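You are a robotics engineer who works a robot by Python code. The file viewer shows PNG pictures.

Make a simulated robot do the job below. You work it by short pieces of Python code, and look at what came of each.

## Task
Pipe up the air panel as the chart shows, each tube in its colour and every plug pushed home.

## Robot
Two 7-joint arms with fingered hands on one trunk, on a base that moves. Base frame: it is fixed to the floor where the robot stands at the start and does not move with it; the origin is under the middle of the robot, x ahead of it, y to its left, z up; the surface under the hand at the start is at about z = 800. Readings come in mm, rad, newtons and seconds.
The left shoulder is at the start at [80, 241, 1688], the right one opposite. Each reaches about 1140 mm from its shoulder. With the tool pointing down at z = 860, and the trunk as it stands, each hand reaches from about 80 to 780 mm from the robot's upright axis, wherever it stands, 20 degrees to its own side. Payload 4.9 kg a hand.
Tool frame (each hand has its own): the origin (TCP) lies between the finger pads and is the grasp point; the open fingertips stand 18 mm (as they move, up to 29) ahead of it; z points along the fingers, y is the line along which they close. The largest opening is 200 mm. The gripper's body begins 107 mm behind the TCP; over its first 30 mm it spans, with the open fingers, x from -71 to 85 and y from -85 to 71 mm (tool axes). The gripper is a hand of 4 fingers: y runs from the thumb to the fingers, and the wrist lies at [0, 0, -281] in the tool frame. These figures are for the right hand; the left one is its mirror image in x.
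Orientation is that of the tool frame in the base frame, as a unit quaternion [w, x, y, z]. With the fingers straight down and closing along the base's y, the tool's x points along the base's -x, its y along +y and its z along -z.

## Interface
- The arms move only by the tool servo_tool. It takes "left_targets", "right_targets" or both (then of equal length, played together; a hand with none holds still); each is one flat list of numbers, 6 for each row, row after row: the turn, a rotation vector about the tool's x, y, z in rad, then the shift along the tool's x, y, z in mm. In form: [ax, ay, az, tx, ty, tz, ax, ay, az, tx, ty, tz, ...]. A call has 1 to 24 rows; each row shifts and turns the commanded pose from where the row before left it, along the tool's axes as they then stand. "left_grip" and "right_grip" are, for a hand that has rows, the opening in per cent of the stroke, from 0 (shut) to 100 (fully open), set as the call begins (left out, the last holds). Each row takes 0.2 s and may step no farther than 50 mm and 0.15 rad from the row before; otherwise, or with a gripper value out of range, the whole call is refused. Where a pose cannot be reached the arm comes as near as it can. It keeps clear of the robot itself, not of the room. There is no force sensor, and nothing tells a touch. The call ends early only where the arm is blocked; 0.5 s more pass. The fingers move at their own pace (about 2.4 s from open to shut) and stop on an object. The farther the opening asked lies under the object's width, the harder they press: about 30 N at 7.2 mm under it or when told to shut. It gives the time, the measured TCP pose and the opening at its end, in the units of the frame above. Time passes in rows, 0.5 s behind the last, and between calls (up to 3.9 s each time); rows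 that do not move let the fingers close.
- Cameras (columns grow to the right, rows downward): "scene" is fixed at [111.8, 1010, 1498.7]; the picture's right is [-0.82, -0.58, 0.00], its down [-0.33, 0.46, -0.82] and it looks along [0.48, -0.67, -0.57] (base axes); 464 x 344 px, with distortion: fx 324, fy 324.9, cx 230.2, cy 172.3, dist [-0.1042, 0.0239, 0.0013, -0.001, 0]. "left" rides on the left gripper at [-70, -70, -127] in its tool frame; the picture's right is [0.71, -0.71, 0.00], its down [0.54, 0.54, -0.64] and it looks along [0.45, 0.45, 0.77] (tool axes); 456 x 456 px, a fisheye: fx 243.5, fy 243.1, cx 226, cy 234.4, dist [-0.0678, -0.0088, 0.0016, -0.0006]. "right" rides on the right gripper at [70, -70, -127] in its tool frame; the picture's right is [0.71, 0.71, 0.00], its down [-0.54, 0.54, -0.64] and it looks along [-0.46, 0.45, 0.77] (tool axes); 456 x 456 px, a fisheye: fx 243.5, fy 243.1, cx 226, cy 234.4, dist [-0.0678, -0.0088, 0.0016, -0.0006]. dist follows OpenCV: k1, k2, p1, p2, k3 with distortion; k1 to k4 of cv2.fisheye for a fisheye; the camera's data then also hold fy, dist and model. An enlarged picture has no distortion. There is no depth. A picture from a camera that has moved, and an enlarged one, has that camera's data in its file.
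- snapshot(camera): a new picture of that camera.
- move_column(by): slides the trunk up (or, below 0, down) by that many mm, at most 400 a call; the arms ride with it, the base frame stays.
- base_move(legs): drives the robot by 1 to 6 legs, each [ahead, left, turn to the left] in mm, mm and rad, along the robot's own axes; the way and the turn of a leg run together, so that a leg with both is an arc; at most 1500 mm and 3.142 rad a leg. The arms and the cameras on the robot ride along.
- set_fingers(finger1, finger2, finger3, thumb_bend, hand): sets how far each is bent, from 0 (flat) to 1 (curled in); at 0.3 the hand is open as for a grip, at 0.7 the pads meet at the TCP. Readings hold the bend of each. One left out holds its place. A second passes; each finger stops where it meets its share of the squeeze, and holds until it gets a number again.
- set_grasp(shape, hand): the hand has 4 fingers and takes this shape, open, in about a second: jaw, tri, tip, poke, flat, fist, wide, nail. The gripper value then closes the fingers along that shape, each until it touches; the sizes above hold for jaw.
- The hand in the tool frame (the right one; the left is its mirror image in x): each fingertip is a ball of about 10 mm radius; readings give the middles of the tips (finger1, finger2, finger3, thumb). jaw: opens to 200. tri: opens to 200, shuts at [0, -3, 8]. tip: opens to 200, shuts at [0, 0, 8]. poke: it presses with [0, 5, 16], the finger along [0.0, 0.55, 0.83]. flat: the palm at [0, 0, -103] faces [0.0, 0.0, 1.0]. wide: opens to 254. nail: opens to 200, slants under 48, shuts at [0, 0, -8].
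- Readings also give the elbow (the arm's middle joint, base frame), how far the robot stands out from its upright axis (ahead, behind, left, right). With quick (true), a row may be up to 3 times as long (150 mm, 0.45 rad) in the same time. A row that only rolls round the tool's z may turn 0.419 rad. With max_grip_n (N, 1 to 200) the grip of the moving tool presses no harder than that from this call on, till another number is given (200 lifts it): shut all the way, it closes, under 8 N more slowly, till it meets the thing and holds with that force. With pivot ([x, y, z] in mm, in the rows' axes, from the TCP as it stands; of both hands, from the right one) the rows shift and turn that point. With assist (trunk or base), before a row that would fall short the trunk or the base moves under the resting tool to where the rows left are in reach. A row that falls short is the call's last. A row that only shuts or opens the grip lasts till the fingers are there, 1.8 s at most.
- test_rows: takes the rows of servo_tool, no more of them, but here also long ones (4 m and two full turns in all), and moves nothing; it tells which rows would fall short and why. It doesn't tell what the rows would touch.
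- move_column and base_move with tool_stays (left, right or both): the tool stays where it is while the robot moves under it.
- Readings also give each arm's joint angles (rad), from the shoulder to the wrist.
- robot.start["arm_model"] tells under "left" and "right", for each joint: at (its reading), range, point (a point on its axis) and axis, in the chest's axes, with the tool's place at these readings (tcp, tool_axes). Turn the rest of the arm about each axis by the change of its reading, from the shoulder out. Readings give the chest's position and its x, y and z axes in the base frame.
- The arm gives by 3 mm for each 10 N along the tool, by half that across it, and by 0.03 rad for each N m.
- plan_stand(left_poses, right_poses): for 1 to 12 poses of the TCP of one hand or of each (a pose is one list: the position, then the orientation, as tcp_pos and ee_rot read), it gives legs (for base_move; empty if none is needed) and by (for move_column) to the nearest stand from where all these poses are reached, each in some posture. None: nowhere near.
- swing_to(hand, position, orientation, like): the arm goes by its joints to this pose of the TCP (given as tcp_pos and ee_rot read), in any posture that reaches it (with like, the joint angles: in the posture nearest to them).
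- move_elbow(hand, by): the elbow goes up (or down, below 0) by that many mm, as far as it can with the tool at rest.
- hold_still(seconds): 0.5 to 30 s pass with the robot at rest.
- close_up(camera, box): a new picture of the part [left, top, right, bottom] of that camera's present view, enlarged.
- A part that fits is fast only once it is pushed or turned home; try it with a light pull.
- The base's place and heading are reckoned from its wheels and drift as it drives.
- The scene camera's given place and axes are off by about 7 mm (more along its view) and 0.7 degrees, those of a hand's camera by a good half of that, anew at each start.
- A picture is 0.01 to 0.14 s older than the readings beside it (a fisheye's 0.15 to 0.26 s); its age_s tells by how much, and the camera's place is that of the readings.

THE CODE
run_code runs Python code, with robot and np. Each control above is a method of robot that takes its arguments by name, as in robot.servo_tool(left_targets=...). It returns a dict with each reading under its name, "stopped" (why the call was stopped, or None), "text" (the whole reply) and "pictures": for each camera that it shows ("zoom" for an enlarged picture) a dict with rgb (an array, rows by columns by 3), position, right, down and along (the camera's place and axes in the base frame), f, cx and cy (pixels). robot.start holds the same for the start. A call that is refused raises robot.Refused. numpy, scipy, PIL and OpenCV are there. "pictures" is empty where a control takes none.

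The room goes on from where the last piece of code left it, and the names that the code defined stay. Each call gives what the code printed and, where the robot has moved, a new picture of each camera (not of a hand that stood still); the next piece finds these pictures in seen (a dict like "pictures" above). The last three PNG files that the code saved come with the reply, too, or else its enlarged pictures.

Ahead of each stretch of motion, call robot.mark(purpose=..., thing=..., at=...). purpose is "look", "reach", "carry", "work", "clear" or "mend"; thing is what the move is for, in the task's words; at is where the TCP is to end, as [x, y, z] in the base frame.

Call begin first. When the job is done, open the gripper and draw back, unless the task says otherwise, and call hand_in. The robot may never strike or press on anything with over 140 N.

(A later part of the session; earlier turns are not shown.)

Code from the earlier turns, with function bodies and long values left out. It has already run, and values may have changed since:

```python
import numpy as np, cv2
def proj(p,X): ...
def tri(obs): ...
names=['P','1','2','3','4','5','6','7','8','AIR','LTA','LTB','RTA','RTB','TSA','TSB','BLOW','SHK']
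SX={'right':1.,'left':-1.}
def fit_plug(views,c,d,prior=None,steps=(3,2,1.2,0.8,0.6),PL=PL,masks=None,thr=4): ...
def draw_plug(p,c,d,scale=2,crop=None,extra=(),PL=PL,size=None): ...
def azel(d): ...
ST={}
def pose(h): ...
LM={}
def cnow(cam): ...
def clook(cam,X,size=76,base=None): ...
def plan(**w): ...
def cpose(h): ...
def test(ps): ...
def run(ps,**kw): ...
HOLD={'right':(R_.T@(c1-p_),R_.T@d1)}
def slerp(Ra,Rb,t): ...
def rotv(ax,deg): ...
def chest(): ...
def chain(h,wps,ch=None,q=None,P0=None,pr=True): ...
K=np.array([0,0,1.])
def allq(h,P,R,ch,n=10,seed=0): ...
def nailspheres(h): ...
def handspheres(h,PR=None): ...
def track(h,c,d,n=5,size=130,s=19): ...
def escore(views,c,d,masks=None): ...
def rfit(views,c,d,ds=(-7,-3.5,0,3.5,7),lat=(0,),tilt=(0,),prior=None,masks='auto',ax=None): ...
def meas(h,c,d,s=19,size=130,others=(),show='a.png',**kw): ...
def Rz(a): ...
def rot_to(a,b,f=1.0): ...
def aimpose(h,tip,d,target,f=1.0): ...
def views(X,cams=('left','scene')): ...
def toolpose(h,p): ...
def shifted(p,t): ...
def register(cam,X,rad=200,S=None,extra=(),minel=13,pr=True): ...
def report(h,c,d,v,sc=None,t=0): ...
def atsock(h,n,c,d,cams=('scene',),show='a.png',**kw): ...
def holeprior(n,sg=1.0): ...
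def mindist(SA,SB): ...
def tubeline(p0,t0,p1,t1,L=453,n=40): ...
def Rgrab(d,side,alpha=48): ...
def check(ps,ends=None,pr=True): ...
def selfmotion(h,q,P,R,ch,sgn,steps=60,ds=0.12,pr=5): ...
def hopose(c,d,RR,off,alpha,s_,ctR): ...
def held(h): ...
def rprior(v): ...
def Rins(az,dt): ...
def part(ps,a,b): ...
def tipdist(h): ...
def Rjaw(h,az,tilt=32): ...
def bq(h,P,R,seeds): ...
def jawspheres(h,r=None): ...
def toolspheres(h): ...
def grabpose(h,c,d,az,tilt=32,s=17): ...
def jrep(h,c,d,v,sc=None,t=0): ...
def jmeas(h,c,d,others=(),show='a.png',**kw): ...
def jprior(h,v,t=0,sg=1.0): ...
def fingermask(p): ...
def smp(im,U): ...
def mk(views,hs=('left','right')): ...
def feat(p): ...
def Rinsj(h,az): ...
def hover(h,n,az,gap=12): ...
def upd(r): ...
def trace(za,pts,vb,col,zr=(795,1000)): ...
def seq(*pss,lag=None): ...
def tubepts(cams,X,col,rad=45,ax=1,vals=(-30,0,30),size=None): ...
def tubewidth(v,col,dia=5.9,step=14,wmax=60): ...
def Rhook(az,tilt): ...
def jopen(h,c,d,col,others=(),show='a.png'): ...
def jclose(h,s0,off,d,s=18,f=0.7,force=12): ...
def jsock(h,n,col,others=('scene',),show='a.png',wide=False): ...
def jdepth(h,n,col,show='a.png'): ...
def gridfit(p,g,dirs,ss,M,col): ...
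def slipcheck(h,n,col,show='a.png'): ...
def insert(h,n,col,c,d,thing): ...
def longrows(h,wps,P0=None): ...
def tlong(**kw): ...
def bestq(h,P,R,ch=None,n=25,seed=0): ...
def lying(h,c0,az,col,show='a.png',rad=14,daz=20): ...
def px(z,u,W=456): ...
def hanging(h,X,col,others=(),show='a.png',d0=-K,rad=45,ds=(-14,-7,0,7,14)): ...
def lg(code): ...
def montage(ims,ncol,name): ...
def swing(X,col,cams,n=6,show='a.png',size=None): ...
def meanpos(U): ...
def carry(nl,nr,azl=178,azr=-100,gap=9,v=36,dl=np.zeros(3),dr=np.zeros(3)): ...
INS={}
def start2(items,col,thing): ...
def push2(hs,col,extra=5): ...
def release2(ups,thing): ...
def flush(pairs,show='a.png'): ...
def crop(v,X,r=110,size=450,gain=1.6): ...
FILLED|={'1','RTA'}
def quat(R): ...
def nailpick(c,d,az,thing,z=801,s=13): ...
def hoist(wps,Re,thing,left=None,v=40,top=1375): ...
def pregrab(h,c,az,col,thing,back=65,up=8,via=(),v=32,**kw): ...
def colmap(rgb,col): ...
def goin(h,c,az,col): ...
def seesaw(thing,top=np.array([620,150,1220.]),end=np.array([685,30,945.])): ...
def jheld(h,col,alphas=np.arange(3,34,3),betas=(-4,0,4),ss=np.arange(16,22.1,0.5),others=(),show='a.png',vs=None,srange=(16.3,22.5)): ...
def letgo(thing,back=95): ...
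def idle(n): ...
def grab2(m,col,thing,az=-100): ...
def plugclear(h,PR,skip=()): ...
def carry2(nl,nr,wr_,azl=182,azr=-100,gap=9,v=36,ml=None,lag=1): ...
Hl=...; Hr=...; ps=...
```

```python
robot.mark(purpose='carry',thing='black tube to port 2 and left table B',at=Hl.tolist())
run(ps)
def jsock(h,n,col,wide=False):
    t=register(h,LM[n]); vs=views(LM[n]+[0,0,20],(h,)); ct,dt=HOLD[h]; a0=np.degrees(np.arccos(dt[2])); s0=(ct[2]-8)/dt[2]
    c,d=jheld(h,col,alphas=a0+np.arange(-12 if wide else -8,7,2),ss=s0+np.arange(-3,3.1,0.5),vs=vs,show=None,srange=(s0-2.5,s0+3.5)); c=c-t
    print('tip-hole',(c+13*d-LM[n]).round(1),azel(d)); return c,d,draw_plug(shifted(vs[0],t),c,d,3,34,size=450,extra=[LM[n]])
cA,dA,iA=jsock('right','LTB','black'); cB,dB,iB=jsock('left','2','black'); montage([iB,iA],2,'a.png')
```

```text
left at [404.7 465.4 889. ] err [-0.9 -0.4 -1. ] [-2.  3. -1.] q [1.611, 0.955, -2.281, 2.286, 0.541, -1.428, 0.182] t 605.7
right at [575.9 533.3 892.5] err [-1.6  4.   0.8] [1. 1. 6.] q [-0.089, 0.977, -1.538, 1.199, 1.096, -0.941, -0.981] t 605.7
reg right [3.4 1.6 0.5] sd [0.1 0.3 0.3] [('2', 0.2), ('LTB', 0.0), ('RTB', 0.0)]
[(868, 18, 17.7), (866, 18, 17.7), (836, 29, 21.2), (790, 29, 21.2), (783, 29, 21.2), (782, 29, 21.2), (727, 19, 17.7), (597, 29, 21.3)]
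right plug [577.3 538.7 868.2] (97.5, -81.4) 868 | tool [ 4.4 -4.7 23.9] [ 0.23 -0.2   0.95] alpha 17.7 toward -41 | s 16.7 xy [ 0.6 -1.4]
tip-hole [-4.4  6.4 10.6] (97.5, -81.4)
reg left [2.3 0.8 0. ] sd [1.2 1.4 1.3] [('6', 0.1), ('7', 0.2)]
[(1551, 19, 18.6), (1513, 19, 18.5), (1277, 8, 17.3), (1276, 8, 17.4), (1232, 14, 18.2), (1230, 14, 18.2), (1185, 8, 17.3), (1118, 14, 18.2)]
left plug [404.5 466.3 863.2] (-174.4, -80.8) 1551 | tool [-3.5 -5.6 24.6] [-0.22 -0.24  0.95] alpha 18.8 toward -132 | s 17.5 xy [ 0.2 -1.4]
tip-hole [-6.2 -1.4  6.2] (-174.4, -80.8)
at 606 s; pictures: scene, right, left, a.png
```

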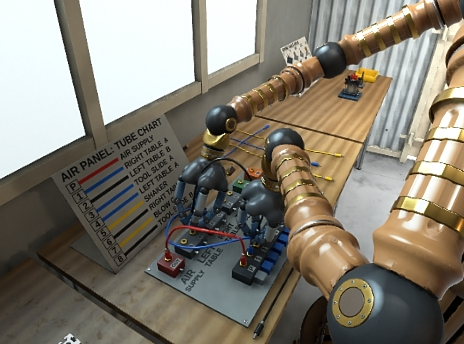

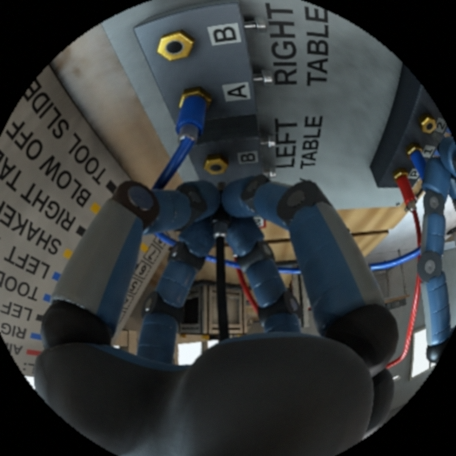

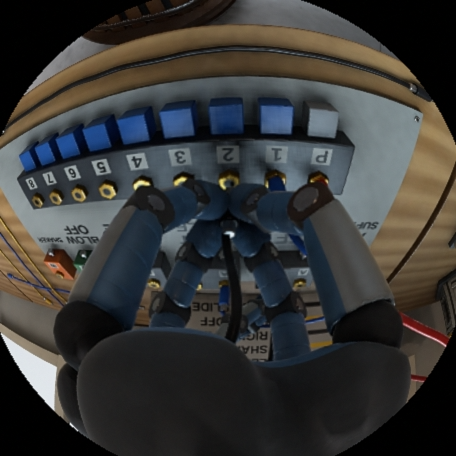

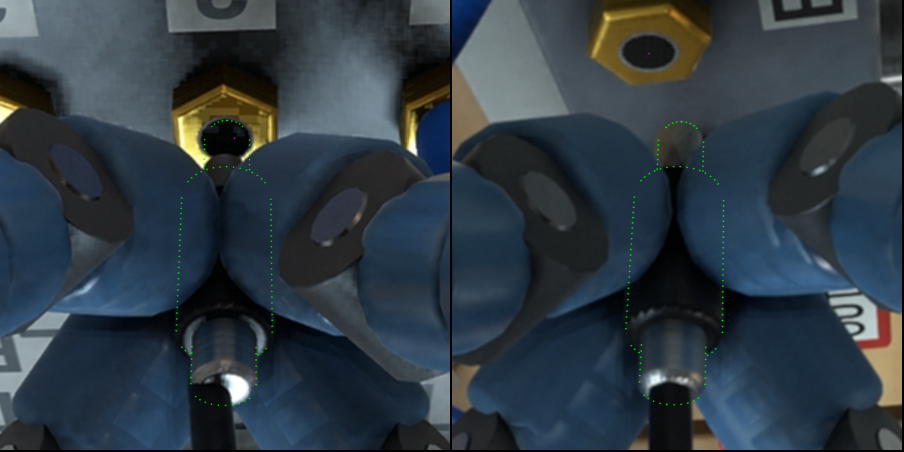

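```python
def gold(rgb):
    I=cv2.GaussianBlur(rgb.astype(np.float32),(0,0),0.8); return np.clip(((I[...,0]+I[...,1])/2-I[...,2])/(I.sum(-1)+30)/0.10,0,1).astype(np.float32)
def ringfit(v,X,rad=5):
    g=gold(v['rgb']); a=np.linspace(0,2*np.pi,48,endpoint=False); C=np.c_[np.cos(a),np.sin(a),0*a]; best=(0,None); ctr=np.zeros(3)
    for st,rd in((0.5,rad),(0.1,0.6)):
        o=np.arange(-rd,rd+1e-6,st); D=np.array([[x,y,0] for x in o for y in o])+ctr
        f=lambda r: smp(g,proj(v,(X+D[:,None,:]+r*C[None]).reshape(-1,3))).reshape(len(D),-1)
        sc=(np.clip(np.minimum(f(4.75),f(5.6))-np.maximum(f(3.95),f(3.0)),-0.2,1)).mean(1)
        w=sc>=sc.max()-0.015; ctr=D[w].mean(0)
    return X+ctr,float(sc.max())
def register2(cam,X,rad=230,pr=True,sg=2.5,minsc=0.4):
    base=cnow(cam); o=base['position']; A=np.eye(3)/sg**2; b=np.zeros(3); used=[]; obs=[]
    S=np.vstack([handspheres(h_) for h_ in('left','right')])
    for n in names:
        if n in FILLED or np.linalg.norm(LM[n]-X)>rad: continue
        w=LM[n]-o; D=np.linalg.norm(w); w=w/D
        if -w[2]<0.33 or w@base['along']<0.62: continue
        try: v=clook(cam,LM[n],76,base=base)
        except Exception: continue
        Y,sc=ringfit(v,LM[n])
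        if sc<minsc: continue
        u=(Y-o)/np.linalg.norm(Y-o); M_=np.eye(3)-np.outer(u,u); s_=0.25*D/170*(0.6 if np.linalg.norm(LM[n]-X)<5 else 1+np.linalg.norm(LM[n]-X)/120)
        obs.append((n,M_,o-LM[n],s_,sc))
    wt=np.ones(len(obs))
    for it in range(6):
        A_=A+sum(w_*M_/s_**2 for w_,(n,M_,r,s_,sc) in zip(wt,obs)); b_=b+sum(w_*M_@r/s_**2 for w_,(n,M_,r,s_,sc) in zip(wt,obs)); t=np.linalg.solve(A_,b_)
        res=np.array([np.linalg.norm(M_@(t-r)) for n,M_,r,s_,sc in obs]); wt=1/(1+(res/np.array([2*x[3] for x in obs]))**2) if len(obs) else wt
    if pr: print('reg',cam,t.round(1),'sd',np.sqrt(np.diag(np.linalg.inv(A_))).round(1),[(x[0],round(x[4],2),round(float(r_),1)) for x,r_ in zip(obs,res)])
    return t
tB=register2('left',LM['2']); tA=register2('right',LM['LTB'])
```

```text
reg left [ 3.4 -0.7 -1.1] sd [0.5 0.2 0.6] [('2', 0.62, 0.0), ('5', 0.93, 0.1), ('6', 0.85, 0.2), ('7', 0.71, 0.3), ('8', 0.53, 0.3), ('LTA', 0.68, 0.5), ('TSA', 0.67, 0.2)]
reg right [3.4 1.7 0.3] sd [0.2 0.5 0.5] [('LTB', 0.84, 0.0), ('RTB', 0.82, 0.1)]
at 606 s; pictures: 1964_zoom.png, 1965_zoom.png, 1966_zoom.png
```

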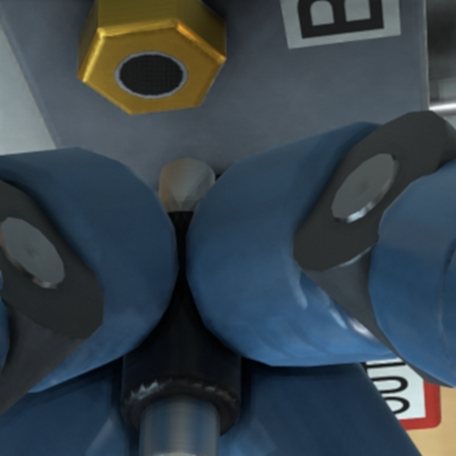

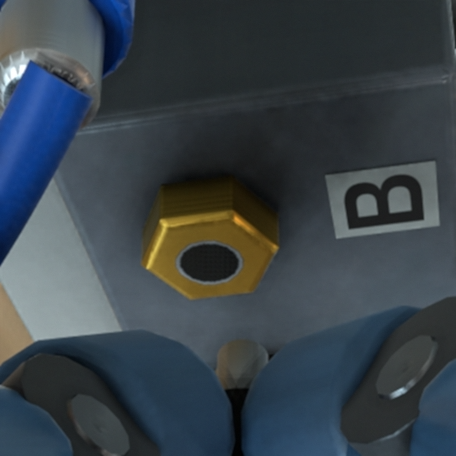

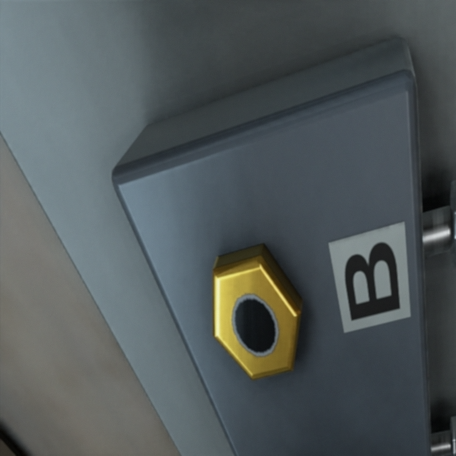

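```python
register_old=register
def register(cam,X,pr=True,**k): return register2(cam,X,pr=pr)
def jheld(h,col,alphas=np.arange(3,34,3),betas=(-4,0,4),ss=np.arange(16,22.1,0.5),others=(),show='a.png',vs=None,srange=(16.0,22.5),arange=(0,36)):
    p_,R_=pose(h); vs=vs or views(p_+12*R_[:,2],(h,)+tuple(others)); p_,R_=toolpose(h,vs[0]); M=mk(vs[:1]); pr=jprior(h,vs[0],sg=0.35)
    e1=np.array([SX[h],-1,0])/2**.5; e2=np.cross(K,e1); g=p_+R_@np.array(ST[h+'_fingertips']).mean(0)
    D=lambda a,b: R_@((e1*np.sin(np.radians(a))+K*np.cos(np.radians(a)))*np.cos(np.radians(b))+e2*np.sin(np.radians(b)))
    res=[]
    for lat in(-1.2,0,1.2): res+=gridfit(vs[0],g+lat*R_@e2,[D(a,b) for a in alphas for b in betas],ss,M[0],col)
    res.sort(key=lambda t:-t[0]); out=[]; st=[]
    for sc,c,d in res:
        if all(np.linalg.norm(c-c2)+15*np.linalg.norm(d-d2)>1.2 for c2,d2 in st): st.append((c,d))
        if len(st)>=9: break
    al=lambda d: float(np.degrees(np.arccos(min(1,d@R_[:,2]))))
    for c,d in st:
        c,d,q=fit_plug(vs[:1],c,d,prior=pr,steps=(1.3,1,0.7,0.5),masks=M); s_=float((c-g)@d)
        out.append((gridfit(vs[0],c-15*d,[d],np.array([15.]),M[0],col)[0][0]-(0 if srange[0]<s_<srange[1] and arange[0]<=al(d)<arange[1] else 600),c,d))
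    out.sort(key=lambda t:-t[0]); print([(int(sc),round(al(d)),round(float((c-g)@d),1)) for sc,c,d in out[:7]])
    sc,c,d=out[0]; HOLD[h]=jrep(h,c,d,vs[0],int(sc))
    if show: montage([draw_plug(v,c,d,3,30,size=420) for v in vs],3,show)
    return c,d
def jsock(h,n,col,a0=None,s0=None):
    t=register(h,LM[n]); vs=views(LM[n]+[0,0,20],(h,)); ct,dt=HOLD[h]
    a0=np.degrees(np.arccos(dt[2])) if a0 is None else a0; s0=(ct[2]-8)/dt[2] if s0 is None else s0
    c,d=jheld(h,col,alphas=a0+np.arange(-10,3.1,2),ss=s0+np.arange(-2,3.1,0.5),vs=vs,show=None,srange=(s0-2,s0+3),arange=(a0-12,a0+4)); c=c-t
    print('tip-hole',(c+13*d-LM[n]).round(1),azel(d)); return c,d,draw_plug(shifted(vs[0],t),c,d,3,34,size=450,extra=[LM[n]])
cA,dA,iA=jsock('right','LTB','black'); cB,dB,iB=jsock('left','2','black',a0=9,s0=16); montage([iB,iA],2,'a.png')
```

```text
reg right [3.4 1.7 0.3] sd [0.2 0.5 0.5] [('LTB', 0.84, 0.0), ('RTB', 0.82, 0.1)]
[(893, 18, 17.7), (873, 17, 17.8), (857, 16, 18.0), (778, 10, 19.5), (725, 10, 19.5), (660, 8, 16.1), (625, 11, 19.0)]
right plug [577.3 538.7 868.2] (97.4, -81.5) 893 | tool [ 4.4 -4.7 24. ] [ 0.23 -0.2   0.95] alpha 17.8 toward -41 | s 16.8 xy [ 0.6 -1.3]
tip-hole [-4.5  6.3 10.7] (97.4, -81.5)
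reg left [ 3.4 -0.8 -1.1] sd [0.5 0.2 0.6] [('2', 0.63, 0.0), ('5', 0.93, 0.1), ('6', 0.85, 0.2), ('7', 0.71, 0.3), ('8', 0.52, 0.3), ('LTA', 0.68, 0.5), ('TSA', 0.67, 0.2)]
[(1306, 7, 17.6), (1301, 8, 17.4), (1296, 8, 17.3), (1291, 7, 17.7), (1286, 8, 17.3), (1272, 7, 17.8), (1219, 8, 17.4)]
left plug [408.2 466.3 864. ] (-20.1, -87.6) 1306 | tool [-0.9 -2.8 24.4] [-0.08 -0.1   0.99] alpha 7.4 toward -130 | s 16.6 xy [ 0.4 -1.2]
tip-hole [-0.9  0.1  7.9] (-20.1, -87.6)
at 606 s; pictures: a.png
```

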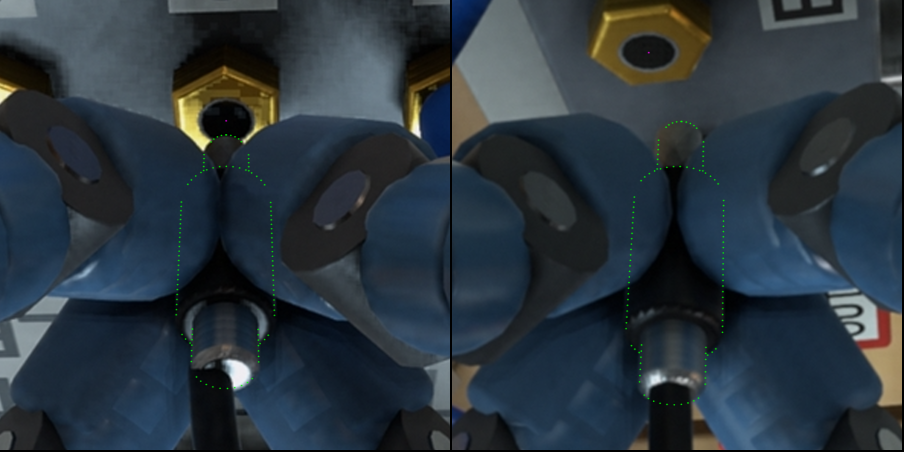

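```python
def square(items,gap=4.5,thing=''):
    W={h:[aimpose(h,c+13*d,d,LM[n]+[0,0,gap])] for h,n,c,d in items}
    run(plan(n=3,**W))
square([('left','2',cB,dB),('right','LTB',cA,dA)])
cA,dA,iA=jsock('right','LTB','black'); cB,dB,iB=jsock('left','2','black'); montage([iB,iA],2,'a.png')
```

```text
left at [408.8 464.8 886.1] err [ 0.9 -0.3 -0.5] [-3.  4.  0.] q [1.573, 0.941, -2.25, 2.26, 0.581, -1.47, 0.18] t 606.7
right at [578.1 530.9 886.6] err [-3.1  2.3  0.7] [ 4. -1.  3.] q [-0.188, 1.03, -1.545, 1.11, 1.091, -1.045, -0.939] t 606.7
reg right [3.3 0.7 0.8] sd [0.6 0.6 2.4] [('RTB', 0.81, 0.1)]
[(1348, 18, 18.0), (1342, 18, 18.0), (1333, 18, 18.2), (1323, 18, 17.9), (1307, 18, 18.4), (1143, 17, 18.1), (1086, 19, 17.5)]
right plug [580.9 532.6 861.8] (-41.3, -89.3) 1348 | tool [ 4.4 -5.  24.1] [ 0.23 -0.21  0.95] alpha 18.2 toward -43 | s 17.0 xy [ 0.5 -1.4]
tip-hole [-0.4 -0.8  3.7] (-41.3, -89.3)
reg left [ 0.8 -2.2  0.8] sd [0.8 0.7 0.8] [('5', 0.86, 0.2), ('6', 0.81, 0.2), ('7', 0.66, 0.2), ('8', 0.56, 0.2), ('LTA', 0.71, 0.8), ('TSA', 0.68, 0.8)]
[(1264, 7, 17.6), (1261, 7, 17.7), (1257, 7, 17.8), (1232, 7, 17.5), (1215, 8, 17.2), (1029, 8, 17.6), (985, 9, 16.5)]
left plug [408.2 463.7 861.9] (-122.7, -89.5) 1264 | tool [-1.  -2.6 24.4] [-0.09 -0.1   0.99] alpha 7.4 toward -132 | s 16.6 xy [ 0.4 -1.1]
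tip-hole [ 1.1 -1.   3.8] (-122.7, -89.5)
at 607 s; pictures: scene, right, left, a.png
```

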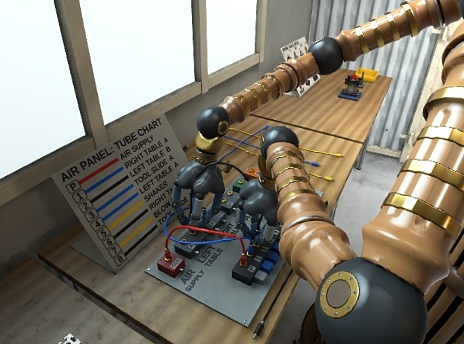

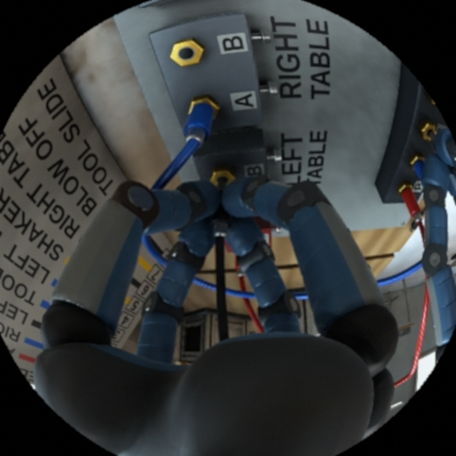

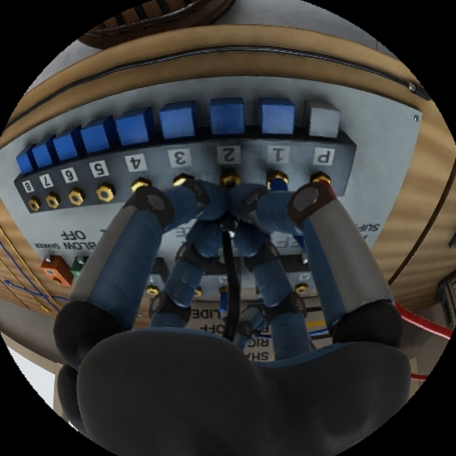

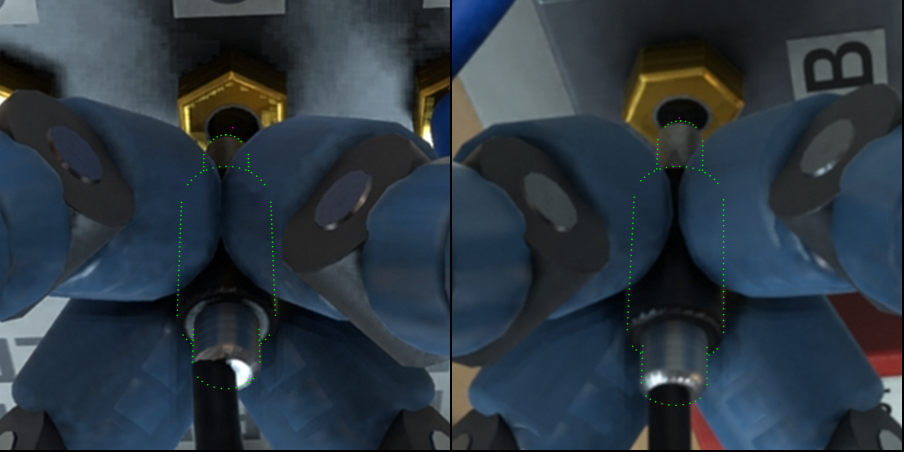

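```python
def start2(items,col,thing):
    pls=[]
    for h,n,c,d in items:
        P,R=aimpose(h,c+13*d,d,LM[n]+[0,0,3.0]); INS[h]=[n,P,R]; P0,R0=cpose(h); pls.append((h,P,R,P0,R0))
    far=max(np.linalg.norm(P0-P) for h,P,R,P0,R0 in pls)>4
    ps={}
    for h,P,R,P0,R0 in pls:
        W=([P+[0,0,max(0,P0[2]-P[2])*0.4],P] if far else [])+[P,P-[0,0,4],P-[0,0,9]]; ps[h]=(np.array([P0]+W),np.array([R0]+[R]*len(W)))
    robot.mark(purpose='work',thing=thing,at=(INS[items[0][0]][1]-[0,0,16]).tolist())
    e0={h:(pose(h)[0]-cpose(h)[0])[2] for h in ps}; run(ps); ok=True; ims=[]
    for h,n,c,d in items:
        t=register(h,LM[n],pr=False); v=views(LM[n]+[0,0,12],(h,))[0]; p_,R_=toolpose(h,v); ct,dt=HOLD[h]; c=p_-t+R_@ct; d=R_@dt; vv=shifted(v,t); M=mk([vv])
        res=gridfit(vv,c-15*d,[d],np.arange(7,17.1,0.5),M[0],col); slip=float((c-res[0][1])@d); z=(c+13*d-LM[n])[2]+slip; de=(pose(h)[0]-cpose(h)[0])[2]-e0[h]
        print(h,'no-slip tip-hole',(c+13*d-LM[n]).round(1),'slip',round(slip,1),'give',round(de,1)); ims.append(draw_plug(vv,c,d,3,30,size=380,extra=[LM[n]]))
        INS[h]+=[-6+max(0,de),e0[h],de]
        if z>-2.0 or slip>2.5: print(h,'NOT IN'); ok=False
    montage(ims,2,'b.png'); return ok
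def push2(hs,col,give=7.5):
    ps={}
    for h in hs:
        P0,R0=cpose(h); D=7+give; ps[h]=(np.array([P0,P0]+[P0-[0,0,D*f] for f in(0.1,0.3,0.5,0.7,0.87,1)]),np.array([R0]*8))
    run(ps,max_grip_n=30,**{h+'_grip':0 for h in hs}); ims=[]
    for h in hs:
        n=INS[h][0]; t=register(h,LM[n],pr=False); v=views(LM[n]+[0,0,12],(h,))[0]; p_,R_=toolpose(h,v); ct,dt=HOLD[h]; vv=shifted(v,t); INS[h].append((pose(h)[0]-cpose(h)[0])[2]-INS[h][4])
        print(h,'gap if no slip',round((p_-t+R_@ct-LM[n])[2],1),'give',round(INS[h][-1],1)); ims.append(draw_plug(vv,LM[n],-K,3,30,size=380))
    montage(ims,2,'a.png')
if start2([('left','2',cB,dB),('right','LTB',cA,dA)],'black','black tube plugs into port 2 and left table B'): push2(('left','right'),'black')
```

```text
left at [407.2 465.4 877.8] err [ 0.5 -0.4  1. ] [-5. -1.  3.] q [1.58, 0.939, -2.271, 2.246, 0.557, -1.45, 0.183] t 607.8
right at [580.5 531.3 876.7] err [-1.4  2.2  0.5] [-2. -3.  4.] q [-0.199, 1.021, -1.536, 1.077, 1.103, -1.031, -0.965] t 607.8
left no-slip tip-hole [-1.  -1.  -4.9] slip 0.0 give 1.5
right no-slip tip-hole [ 0.8 -0.1 -4.7] slip 0.0 give -0.2
left at [406.  465.6 868. ] err [-0.7 -0.2  5.7] [-4. -1. -1.] q [1.578, 0.935, -2.281, 2.224, 0.55, -1.429, 0.176] t 609.4
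right at [581.2 531.4 867.4] err [-0.7  2.3  5.7] [-2. -3.  4.] q [-0.215, 1.009, -1.531, 1.042, 1.103, -1.016, -0.983] t 609.4
left gap if no slip -1.3 give 6.2
right gap if no slip -3.0 give 5.0
at 609 s; pictures: scene, right, left, b.png, a.png
```

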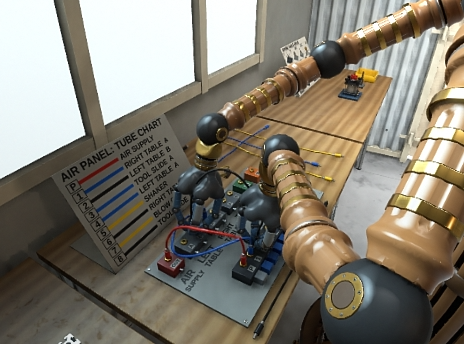

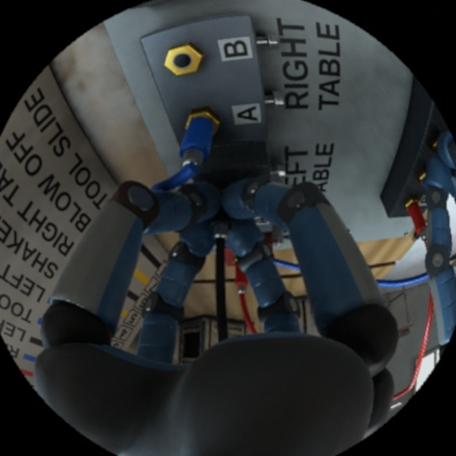

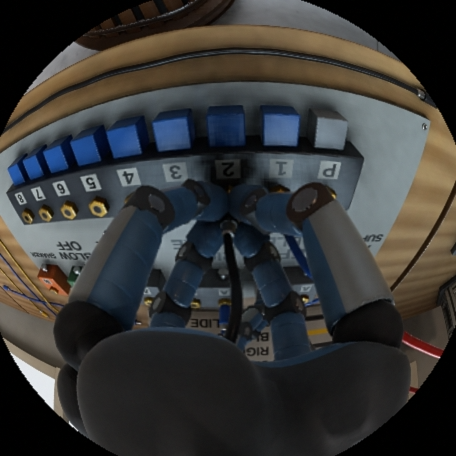

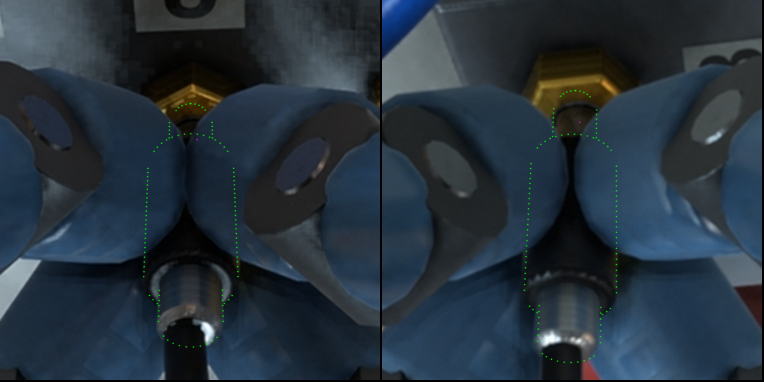

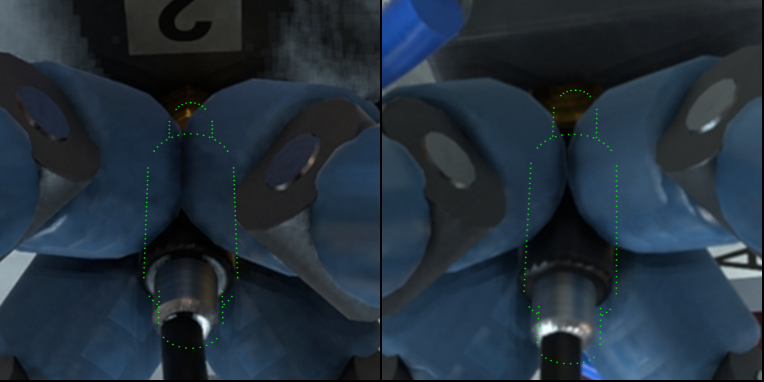

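```python
def flush(pairs,show='a.png'):
    ims=[]
    for cam,n in pairs:
        t=register(cam,LM[n],pr=False); X=LM[n]+t; D=np.linalg.norm(X-cnow(cam)['position'])
        v=clook(cam,X+[0,0,8],76); r=int(np.clip(17*v['f']/D,30,200)); ims.append(crop(v,X+[0,0,3],r=r,size=340))
    montage(ims,4,show)
release2({h:INS[h][-1]+1.5 for h in('left','right')},'black tube plugs'); FILLED|={'2','LTB'}
flush([('left','2'),('right','LTB'),('right','RTA'),('right','1')])
```

```text
left at [408.1 466.9 868.8] err [ 1.4  1.1 -1.2] [-4.  3.  1.] q [1.578, 0.937, -2.279, 2.231, 0.553, -1.436, 0.182] t 610.2
right at [581.1 531.5 867.8] err [-0.8  2.4 -0.4] [-7. -1.  4.] q [-0.209, 1.011, -1.532, 1.056, 1.098, -1.025, -0.974] t 610.2
left at [406.  465.4 869.9] err [-0.7 -0.4 -0.1] [-3.  1.  2.] q [1.578, 0.937, -2.281, 2.231, 0.55, -1.435, 0.182] t 611.7
right at [581.  531.1 867.4] err [-0.9  2.  -0.8] [-3.  2. -2.] q [-0.209, 1.009, -1.529, 1.054, 1.101, -1.025, -0.977] t 611.7
at 612 s; pictures: scene, right, left, a.png
```

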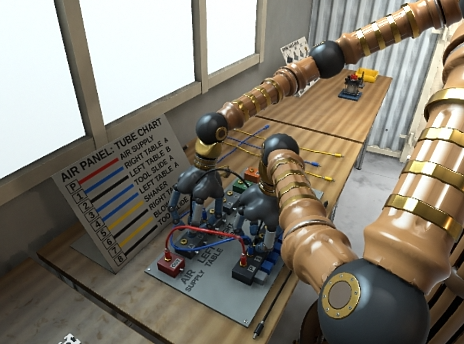

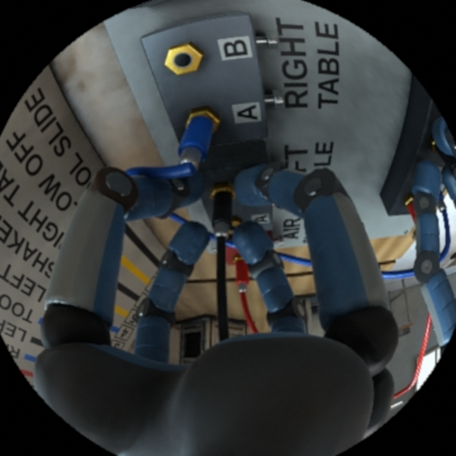

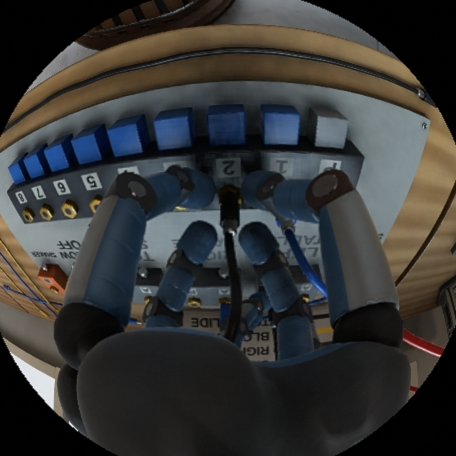

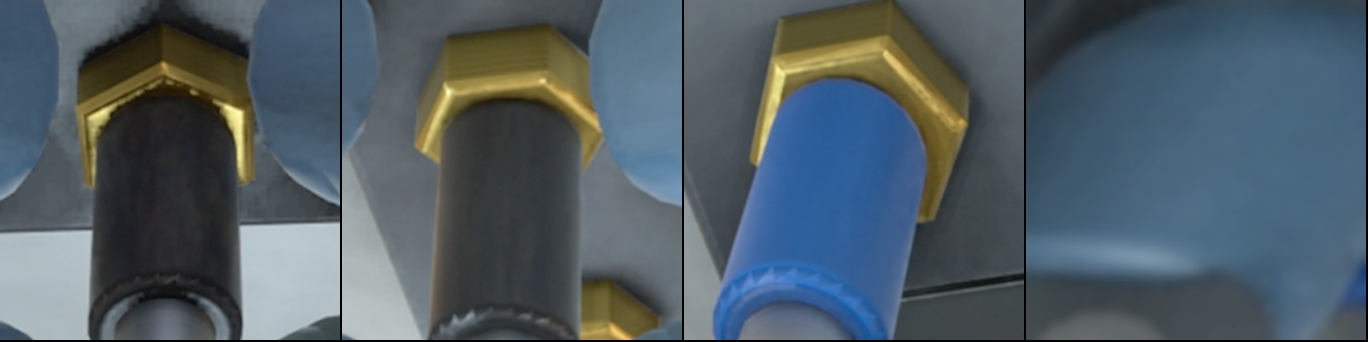

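```python
z1=robot.close_up(camera='scene',box=[155,135,295,280])['pictures']['zoom']; z2=robot.close_up(camera='left',box=[150,230,330,380])['pictures']['zoom']
montage([cv2.resize(z1['rgb'],None,fx=1.6,fy=1.6),z2['rgb']],2,'a.png')
```

```text
at 612 s; pictures: a.png
```

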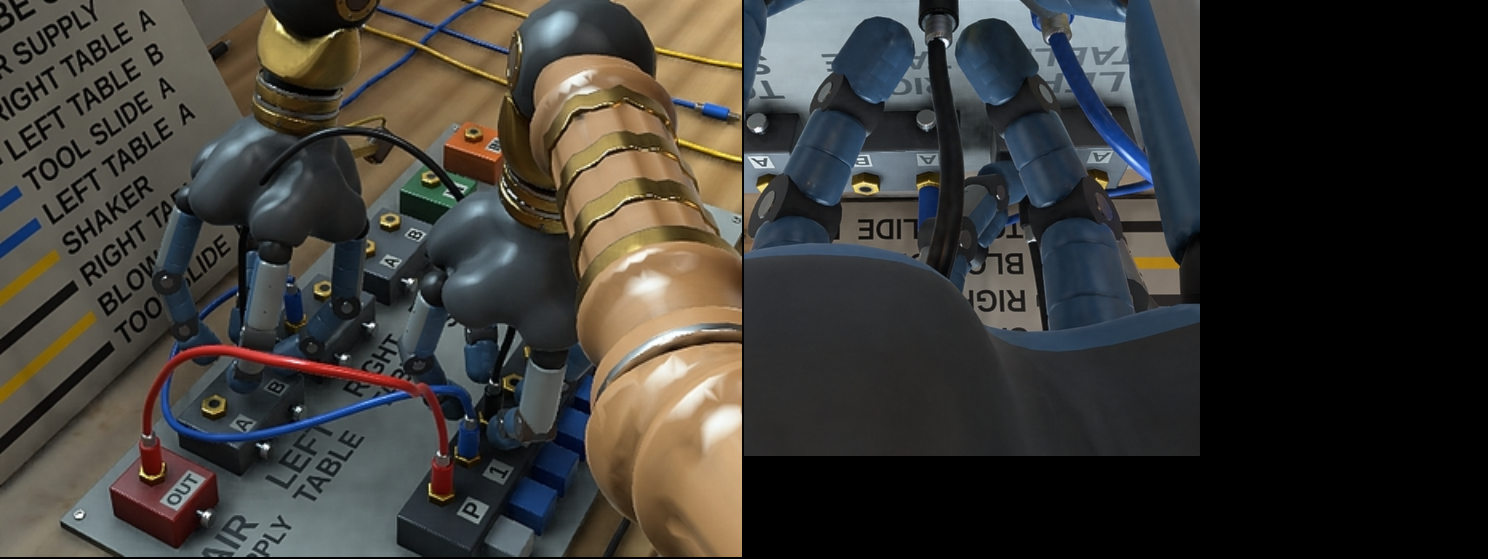

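```python
Pl,Rl=cpose('left'); Pr,Rr=cpose('right')
pl_=plan(left=[(Pl+[0,0,35],Rl),(Pl+[-25,0,60],Rl),(Pl+[-55,-5,72],Rl)],n=8)
pr_=plan(right=[(Pr+[0,0,35],Rr),(Pr+[-4,-10,90],Rr),(Pr+[5,-45,150],Rr),(Pr+[20,-130,175],Rr)],v=22)
ps=seq(pl_,pr_); print(len(ps['left'][0]),test(ps)); check(ps)
robot.mark(purpose='clear',thing='black tube plugs',at=(Pr+[20,-130,175]).tolist())
run(ps)
z1=robot.close_up(camera='scene',box=[150,150,290,290])['pictures']['zoom']; montage([cv2.resize(z1['rgb'],None,fx=1.4,fy=1.4)],1,'a.png')
```

```text
14 every row is in reach
row, L-R, L-tube, R-tube, chord
0 66 | 1 65 | 2 64 | 3 63 | 4 70 | 5 83 | 6 97 | 7 113 | 8 124 | 9 129 | 10 137 | 11 145 | 12 149 | 13 151
left at [354.5 460.3 940. ] err [ 2.8 -0.5 -2. ] [-3.  1.  2.] q [1.606, 1.051, -2.311, 2.466, 0.578, -1.522, 0.307] t 615.6
right at [ 601.3  398.9 1042.7] err [-0.6 -0.2 -0.5] [3. 3. 3.] q [0.197, 1.154, -1.541, 1.609, 1.171, -1.295, -0.88] t 615.6
at 616 s; pictures: scene, right, left, a.png
```

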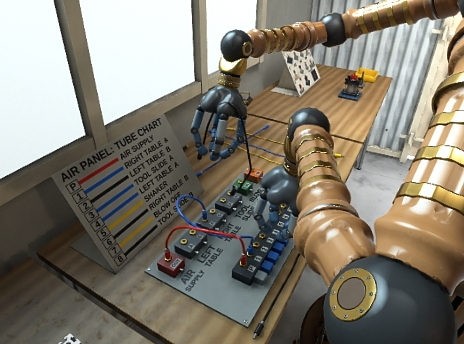

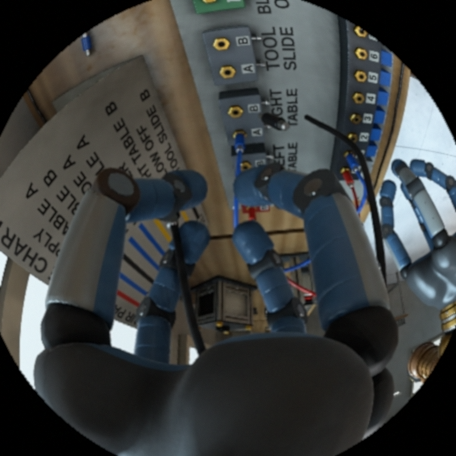

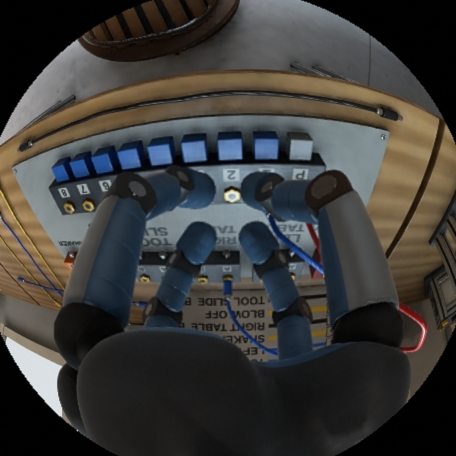

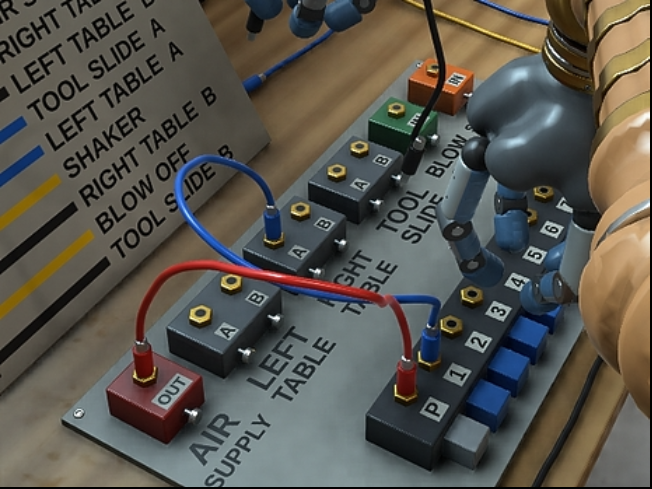

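```python
FILLED-={'2','LTB'}
p_,R_=pose('right'); X=p_-115*R_[:,2]
z1=clook('scene',X,70); z2=robot.close_up(camera='scene',box=[180,60,290,200])['pictures']['zoom']; z3=robot.close_up(camera='right',box=[110,160,270,380])['pictures']['zoom']
montage([z1['rgb'],z2['rgb'],z3['rgb']],3,'a.png'); print(azel(R_[:,2]),ST['right_fingertips'])
```

```text
(83.6, -71.7) [[26.3, 0.0, 8.0], [-0.6, 25.6, 7.8], [-25.1, 0.6, 7.3], [0.5, -26.2, 8.9]]
at 622 s; pictures: a.png
```

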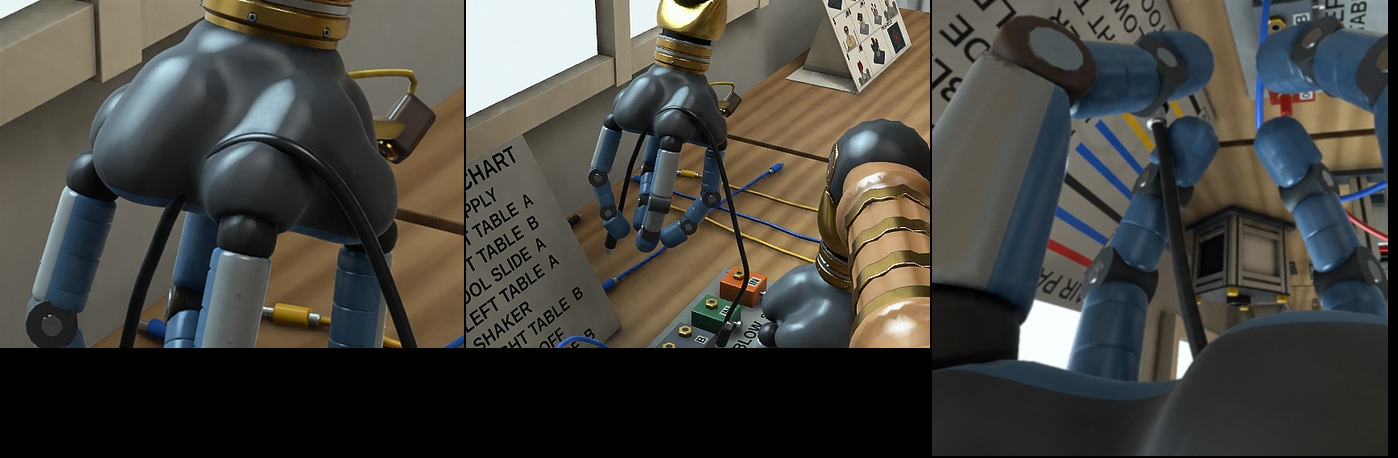

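```python
idle(40)
sr=robot.snapshot(camera='right')['pictures']['right']; ss_=robot.snapshot(camera='scene')['pictures']['scene']; sl=robot.snapshot(camera='left')['pictures']['left']
X=np.array([535,400,935.]); Z=[clook('scene',X,70),clook('right',X,130),clook('left',X,130)]
montage([z['rgb'] for z in Z],3,'a.png')
```

```text
at 629 s; pictures: a.png
```

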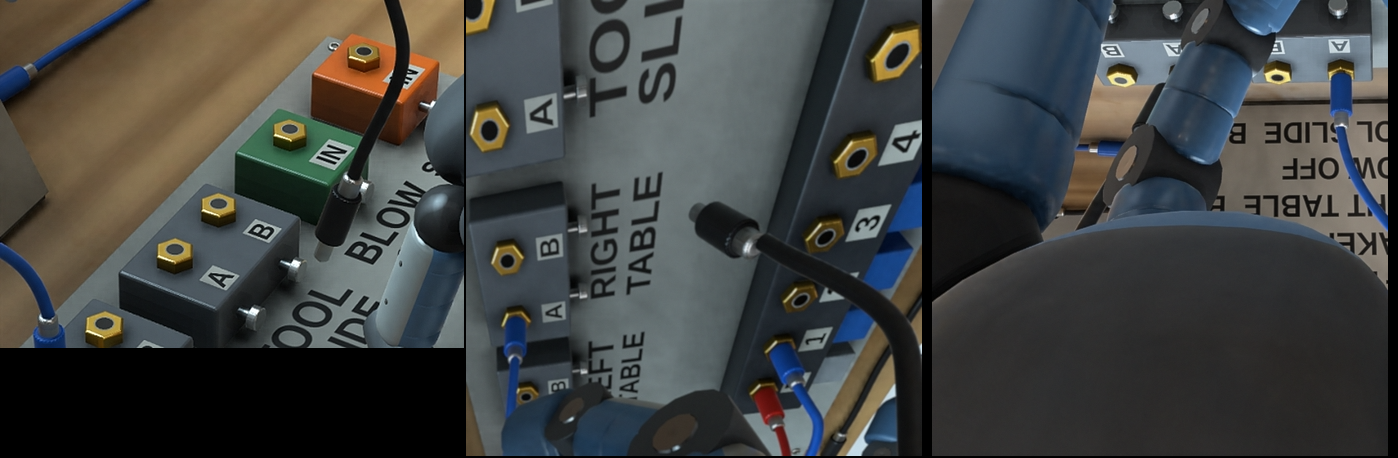

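```python
a,e1=tri([(Z[0],(323,256)),(Z[1],(697-466,212))]); b,e2=tri([(Z[0],(351,182)),(Z[1],(752-466,244))]); d_=(a-b)/np.linalg.norm(a-b); print(a.round(),b.round(),e1,e2,azel(d_),np.linalg.norm(a-b))
c,d,q=fit_plug([Z[1],Z[0]],a-11*d_,d_); print(c.round(1),azel(d),q); cB,dB=c,d
montage([draw_plug(v,c,d,3,40,size=350) for v in Z[:2]],2,'a.png')
for az in(150,170,190):
    G,Rg,e=grabpose('left',cB,dB,az,s=20); print(az,G.round(),azel(Rg[:,2]),mindist(handspheres('left',(G,Rg)),handspheres('right'))[0],plugclear('left',(G,Rg)),azel(e))
```

```text
[502. 383. 896.] [493. 377. 937.] [3.54, 3.54] [2.83, 2.83] (34.5, -74.7) 42.817230479752624
[495.1 384.  912.2] (-11.6, -73.3) (143, 149, 0.09)
150 [484. 388. 937.] (-24.6, -41.9) 66.8 71.3 (149.2, -15.9)
170 [484. 386. 937.] (-10.5, -41.3) 81.2 69.6 (170.1, -16.7)
190 [484. 385. 937.] (3.6, -42.1) 66.0 84.8 (-169.1, -15.5)
at 629 s; pictures: a.png
```

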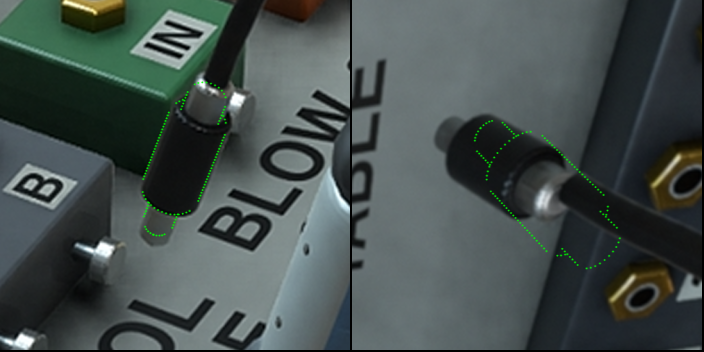

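```python
ts=register('scene',LM['TSA'],); tr=register('right',LM['RTB']); V=[shifted(Z[0],ts),shifted(Z[1],tr)]
a,e1=tri([(V[0],(323,256)),(V[1],(697-466,212))]); b,e2=tri([(V[0],(351,182)),(V[1],(752-466,244))]); d_=(a-b)/np.linalg.norm(a-b); print(a.round(),b.round(),e1,e2,azel(d_),np.linalg.norm(a-b))
c,d,sc=rfit([V[1]],a-12*d_,d_,ds=(-6,-3,0,3,6),masks=None); print(c.round(1),azel(d),sc)
montage([draw_plug(v,c,d,3,40,size=350) for v in V],2,'a.png')
```

```text
reg scene [-0.  -0.1  0. ] sd [1.6 1.8 2. ] [('2', 0.58, 0.0), ('3', 0.52, 0.1), ('7', 0.42, 0.1), ('LTA', 0.58, 0.0), ('LTB', 0.53, 0.0)]
reg right [ 3.2 -0.   0.2] sd [0.2 0.7 1.2] [('4', 0.63, 0.6), ('LTB', 0.6, 0.3), ('RTB', 0.83, 0.1), ('TSA', 0.9, 0.1), ('TSB', 0.86, 0.2)]
[501. 383. 896.] [492. 377. 938.] [2.19, 2.19] [1.5, 1.5] (35.1, -74.7) 42.7559236955605
[498.6 385.  902.6] (32.3, -73.6) 16.1
at 629 s; pictures: a.png
```

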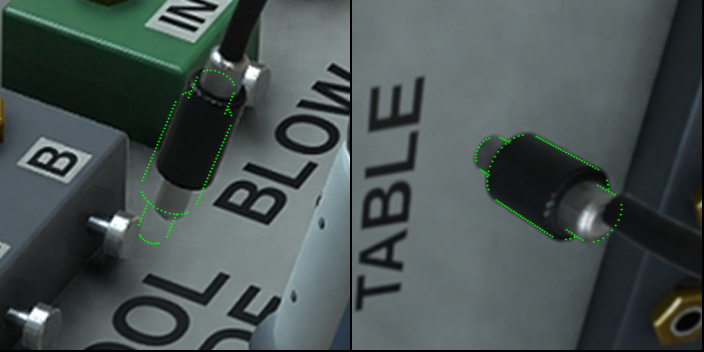

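```python
cB=np.array([498,381,908.]); dB=d_
G,Rg,e=grabpose('left',cB,dB,190,s=20)
ps=plan(left=[(np.array([385,400,940.]),slerp(cpose('left')[1],Rg,0.65)),(G+55*e+[0,0,5],Rg)],v=26); print(test(ps)); check(ps)
robot.mark(purpose='mend',thing='black tube caught on the right hand',at=G.tolist())
run(ps,left_grip=31,max_grip_n=12)
cB,dB,m=hanging('left',cB-13*dB,'black',d0=dB,rad=25,ds=(-5,0,5))
```

```text
every row is in reach
row, L-R, L-tube, R-tube, chord
0 151 | 1 157 | 2 155 | 3 148 | 4 141 | 5 134 | 6 126 | 7 120 | 8 117
left at [437.3 368.7 924.5] err [ 1.9  1.  -0.2] [-8.  2.  1.] q [0.988, 0.974, -2.546, 2.306, -0.246, -1.789, 1.047] t 631.1
guess [494.6 381.9 917.8] fit [505.3 385.4 906.1] (39.7, -75.4) 15.8
at 632 s; pictures: scene, left, a.png
```

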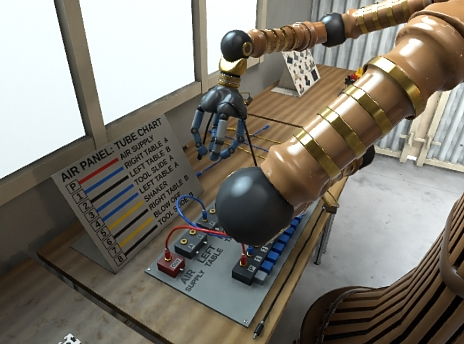

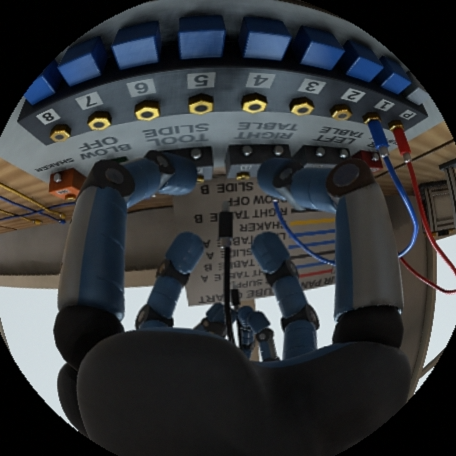

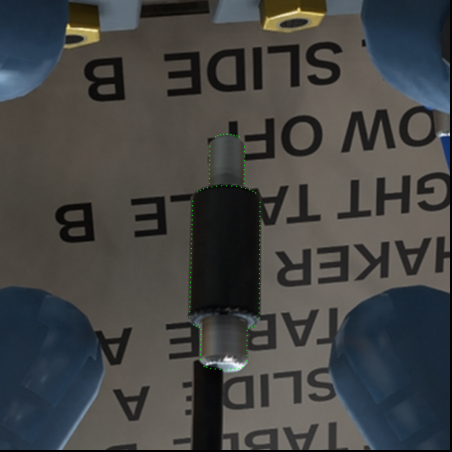

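```python
G,Rg,e=grabpose('left',cB-[1.5,0.5,0],dB,188,s=20); G=G-(pose('left')[0]-cpose('left')[0])
ps=plan(left=[(G+25*e,Rg),(G,Rg)],v=17); print(test(ps)); run(ps)
cB,dB,s0,off=jopen('left',cB,dB,'black')
```

```text
every row is in reach
left at [493.  379.2 930.4] err [ 0.4  0.1 -0.9] [-0. -4. -2.] q [0.976, 1.042, -2.429, 2.265, -0.129, -1.684, 0.97] t 635.9
left plug [507.8 385.  905.3] (36.7, -75.0) 16.3 | tool [-5.2 -4.3 27.7] [-0.37 -0.36  0.85] alpha 31.4 toward -136 | s 23.1 xy [3.5 4.1]
   s 20.3 offset(tool) [2.4 3.1 2.4]
at 636 s; pictures: scene, left, a.png
```

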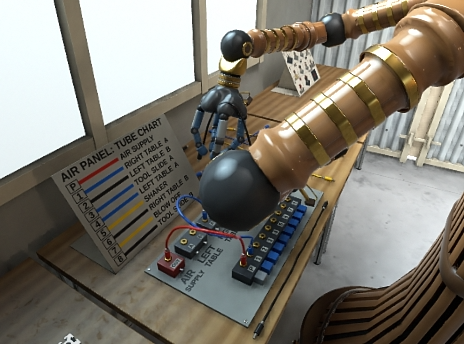

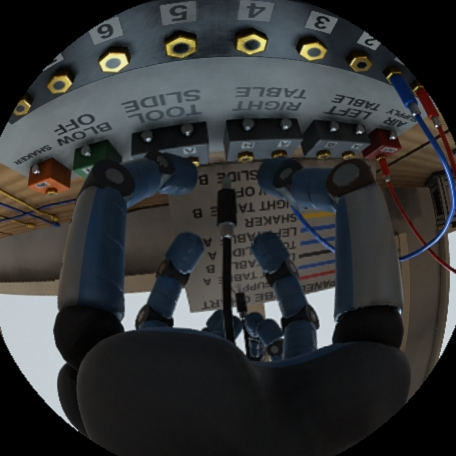

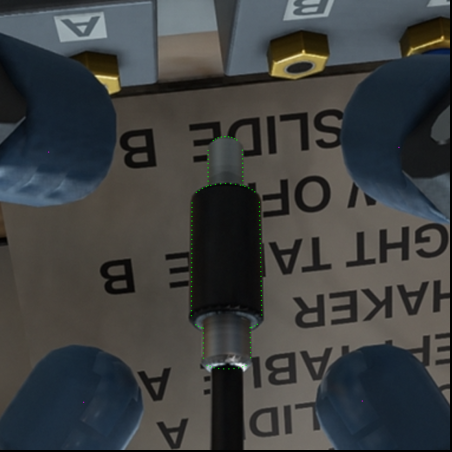

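```python
jclose('left',s0,off,dB,s=19.5,f=0.8); cB,dB=jheld('left','black')
Pr,Rr=cpose('right'); Pl,Rl=cpose('left'); Rr2=Rjaw('right',-100,30)
pl_=plan(left=[(np.array([520,310,1020.]),Rjaw('left',160,36)),(np.array([575,220,1130.]),Rjaw('left',140,42)),(np.array([615,160,1220.]),Rjaw('left',132,48))],n=16)
pr_=plan(right=[(np.array([660,280,1030.]),slerp(Rr,Rr2,0.3)),(np.array([690,130,995.]),slerp(Rr,Rr2,0.7)),(np.array([690,45,955.]),Rr2)],n=16)
ps=seq(pl_,pr_); print(test(ps)); check(ps)
print([int(np.linalg.norm(a-(b+Rb@np.array([0,45,-140.])))) for a,b,Rb in zip(ps['left'][0],ps['right'][0],ps['right'][1])], (Pr+Rr@np.array([0,45,-140.])).round())
```

```text
left at [499.  378.8 930.6] err [ 2.7 -0.5 -0.7] [-0. -4. -2.] q [0.974, 1.044, -2.421, 2.26, -0.124, -1.679, 0.967] t 636.6
left at [498.9 378.9 930.5] err [ 2.6 -0.4 -0.8] [-0. -4. -2.] q [0.974, 1.044, -2.421, 2.26, -0.124, -1.679, 0.967] t 637.6
[[-15.8, 0.5, 9.3], [0.9, 15.6, 9.1], [15.8, 0.4, 8.5], [-0.1, -15.8, 8.9]] 10.6
[(1896, 23, 19.7), (1890, 23, 19.6), (1889, 23, 19.6), (1889, 23, 19.6), (1644, 22, 19.6), (1589, 23, 19.6), (1581, 6, 17.0)]
left plug [509.7 385.2 906.8] (28.9, -67.2) 1896 | tool [-5.  -5.5 27. ] [-0.27 -0.29  0.92] alpha 23.2 toward -134 | s 20.7 xy [0.6 0.4]
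every row is in reach
row, L-R, L-tube, R-tube, chord
0 67 | 1 65 | 2 64 | 3 66 | 4 71 | 5 74 | 6 72 | 7 71 | 8 67 | 9 62 | 10 64 | 11 73 | 12 81 | 13 95 | 14 116 | 15 138 | 16 149
[264, 259, 249, 237, 226, 213, 200, 187, 172, 157, 144, 137, 139, 149, 169, 189, 201] [ 567.  389. 1186.]
at 638 s; pictures: scene, left, a.png
```

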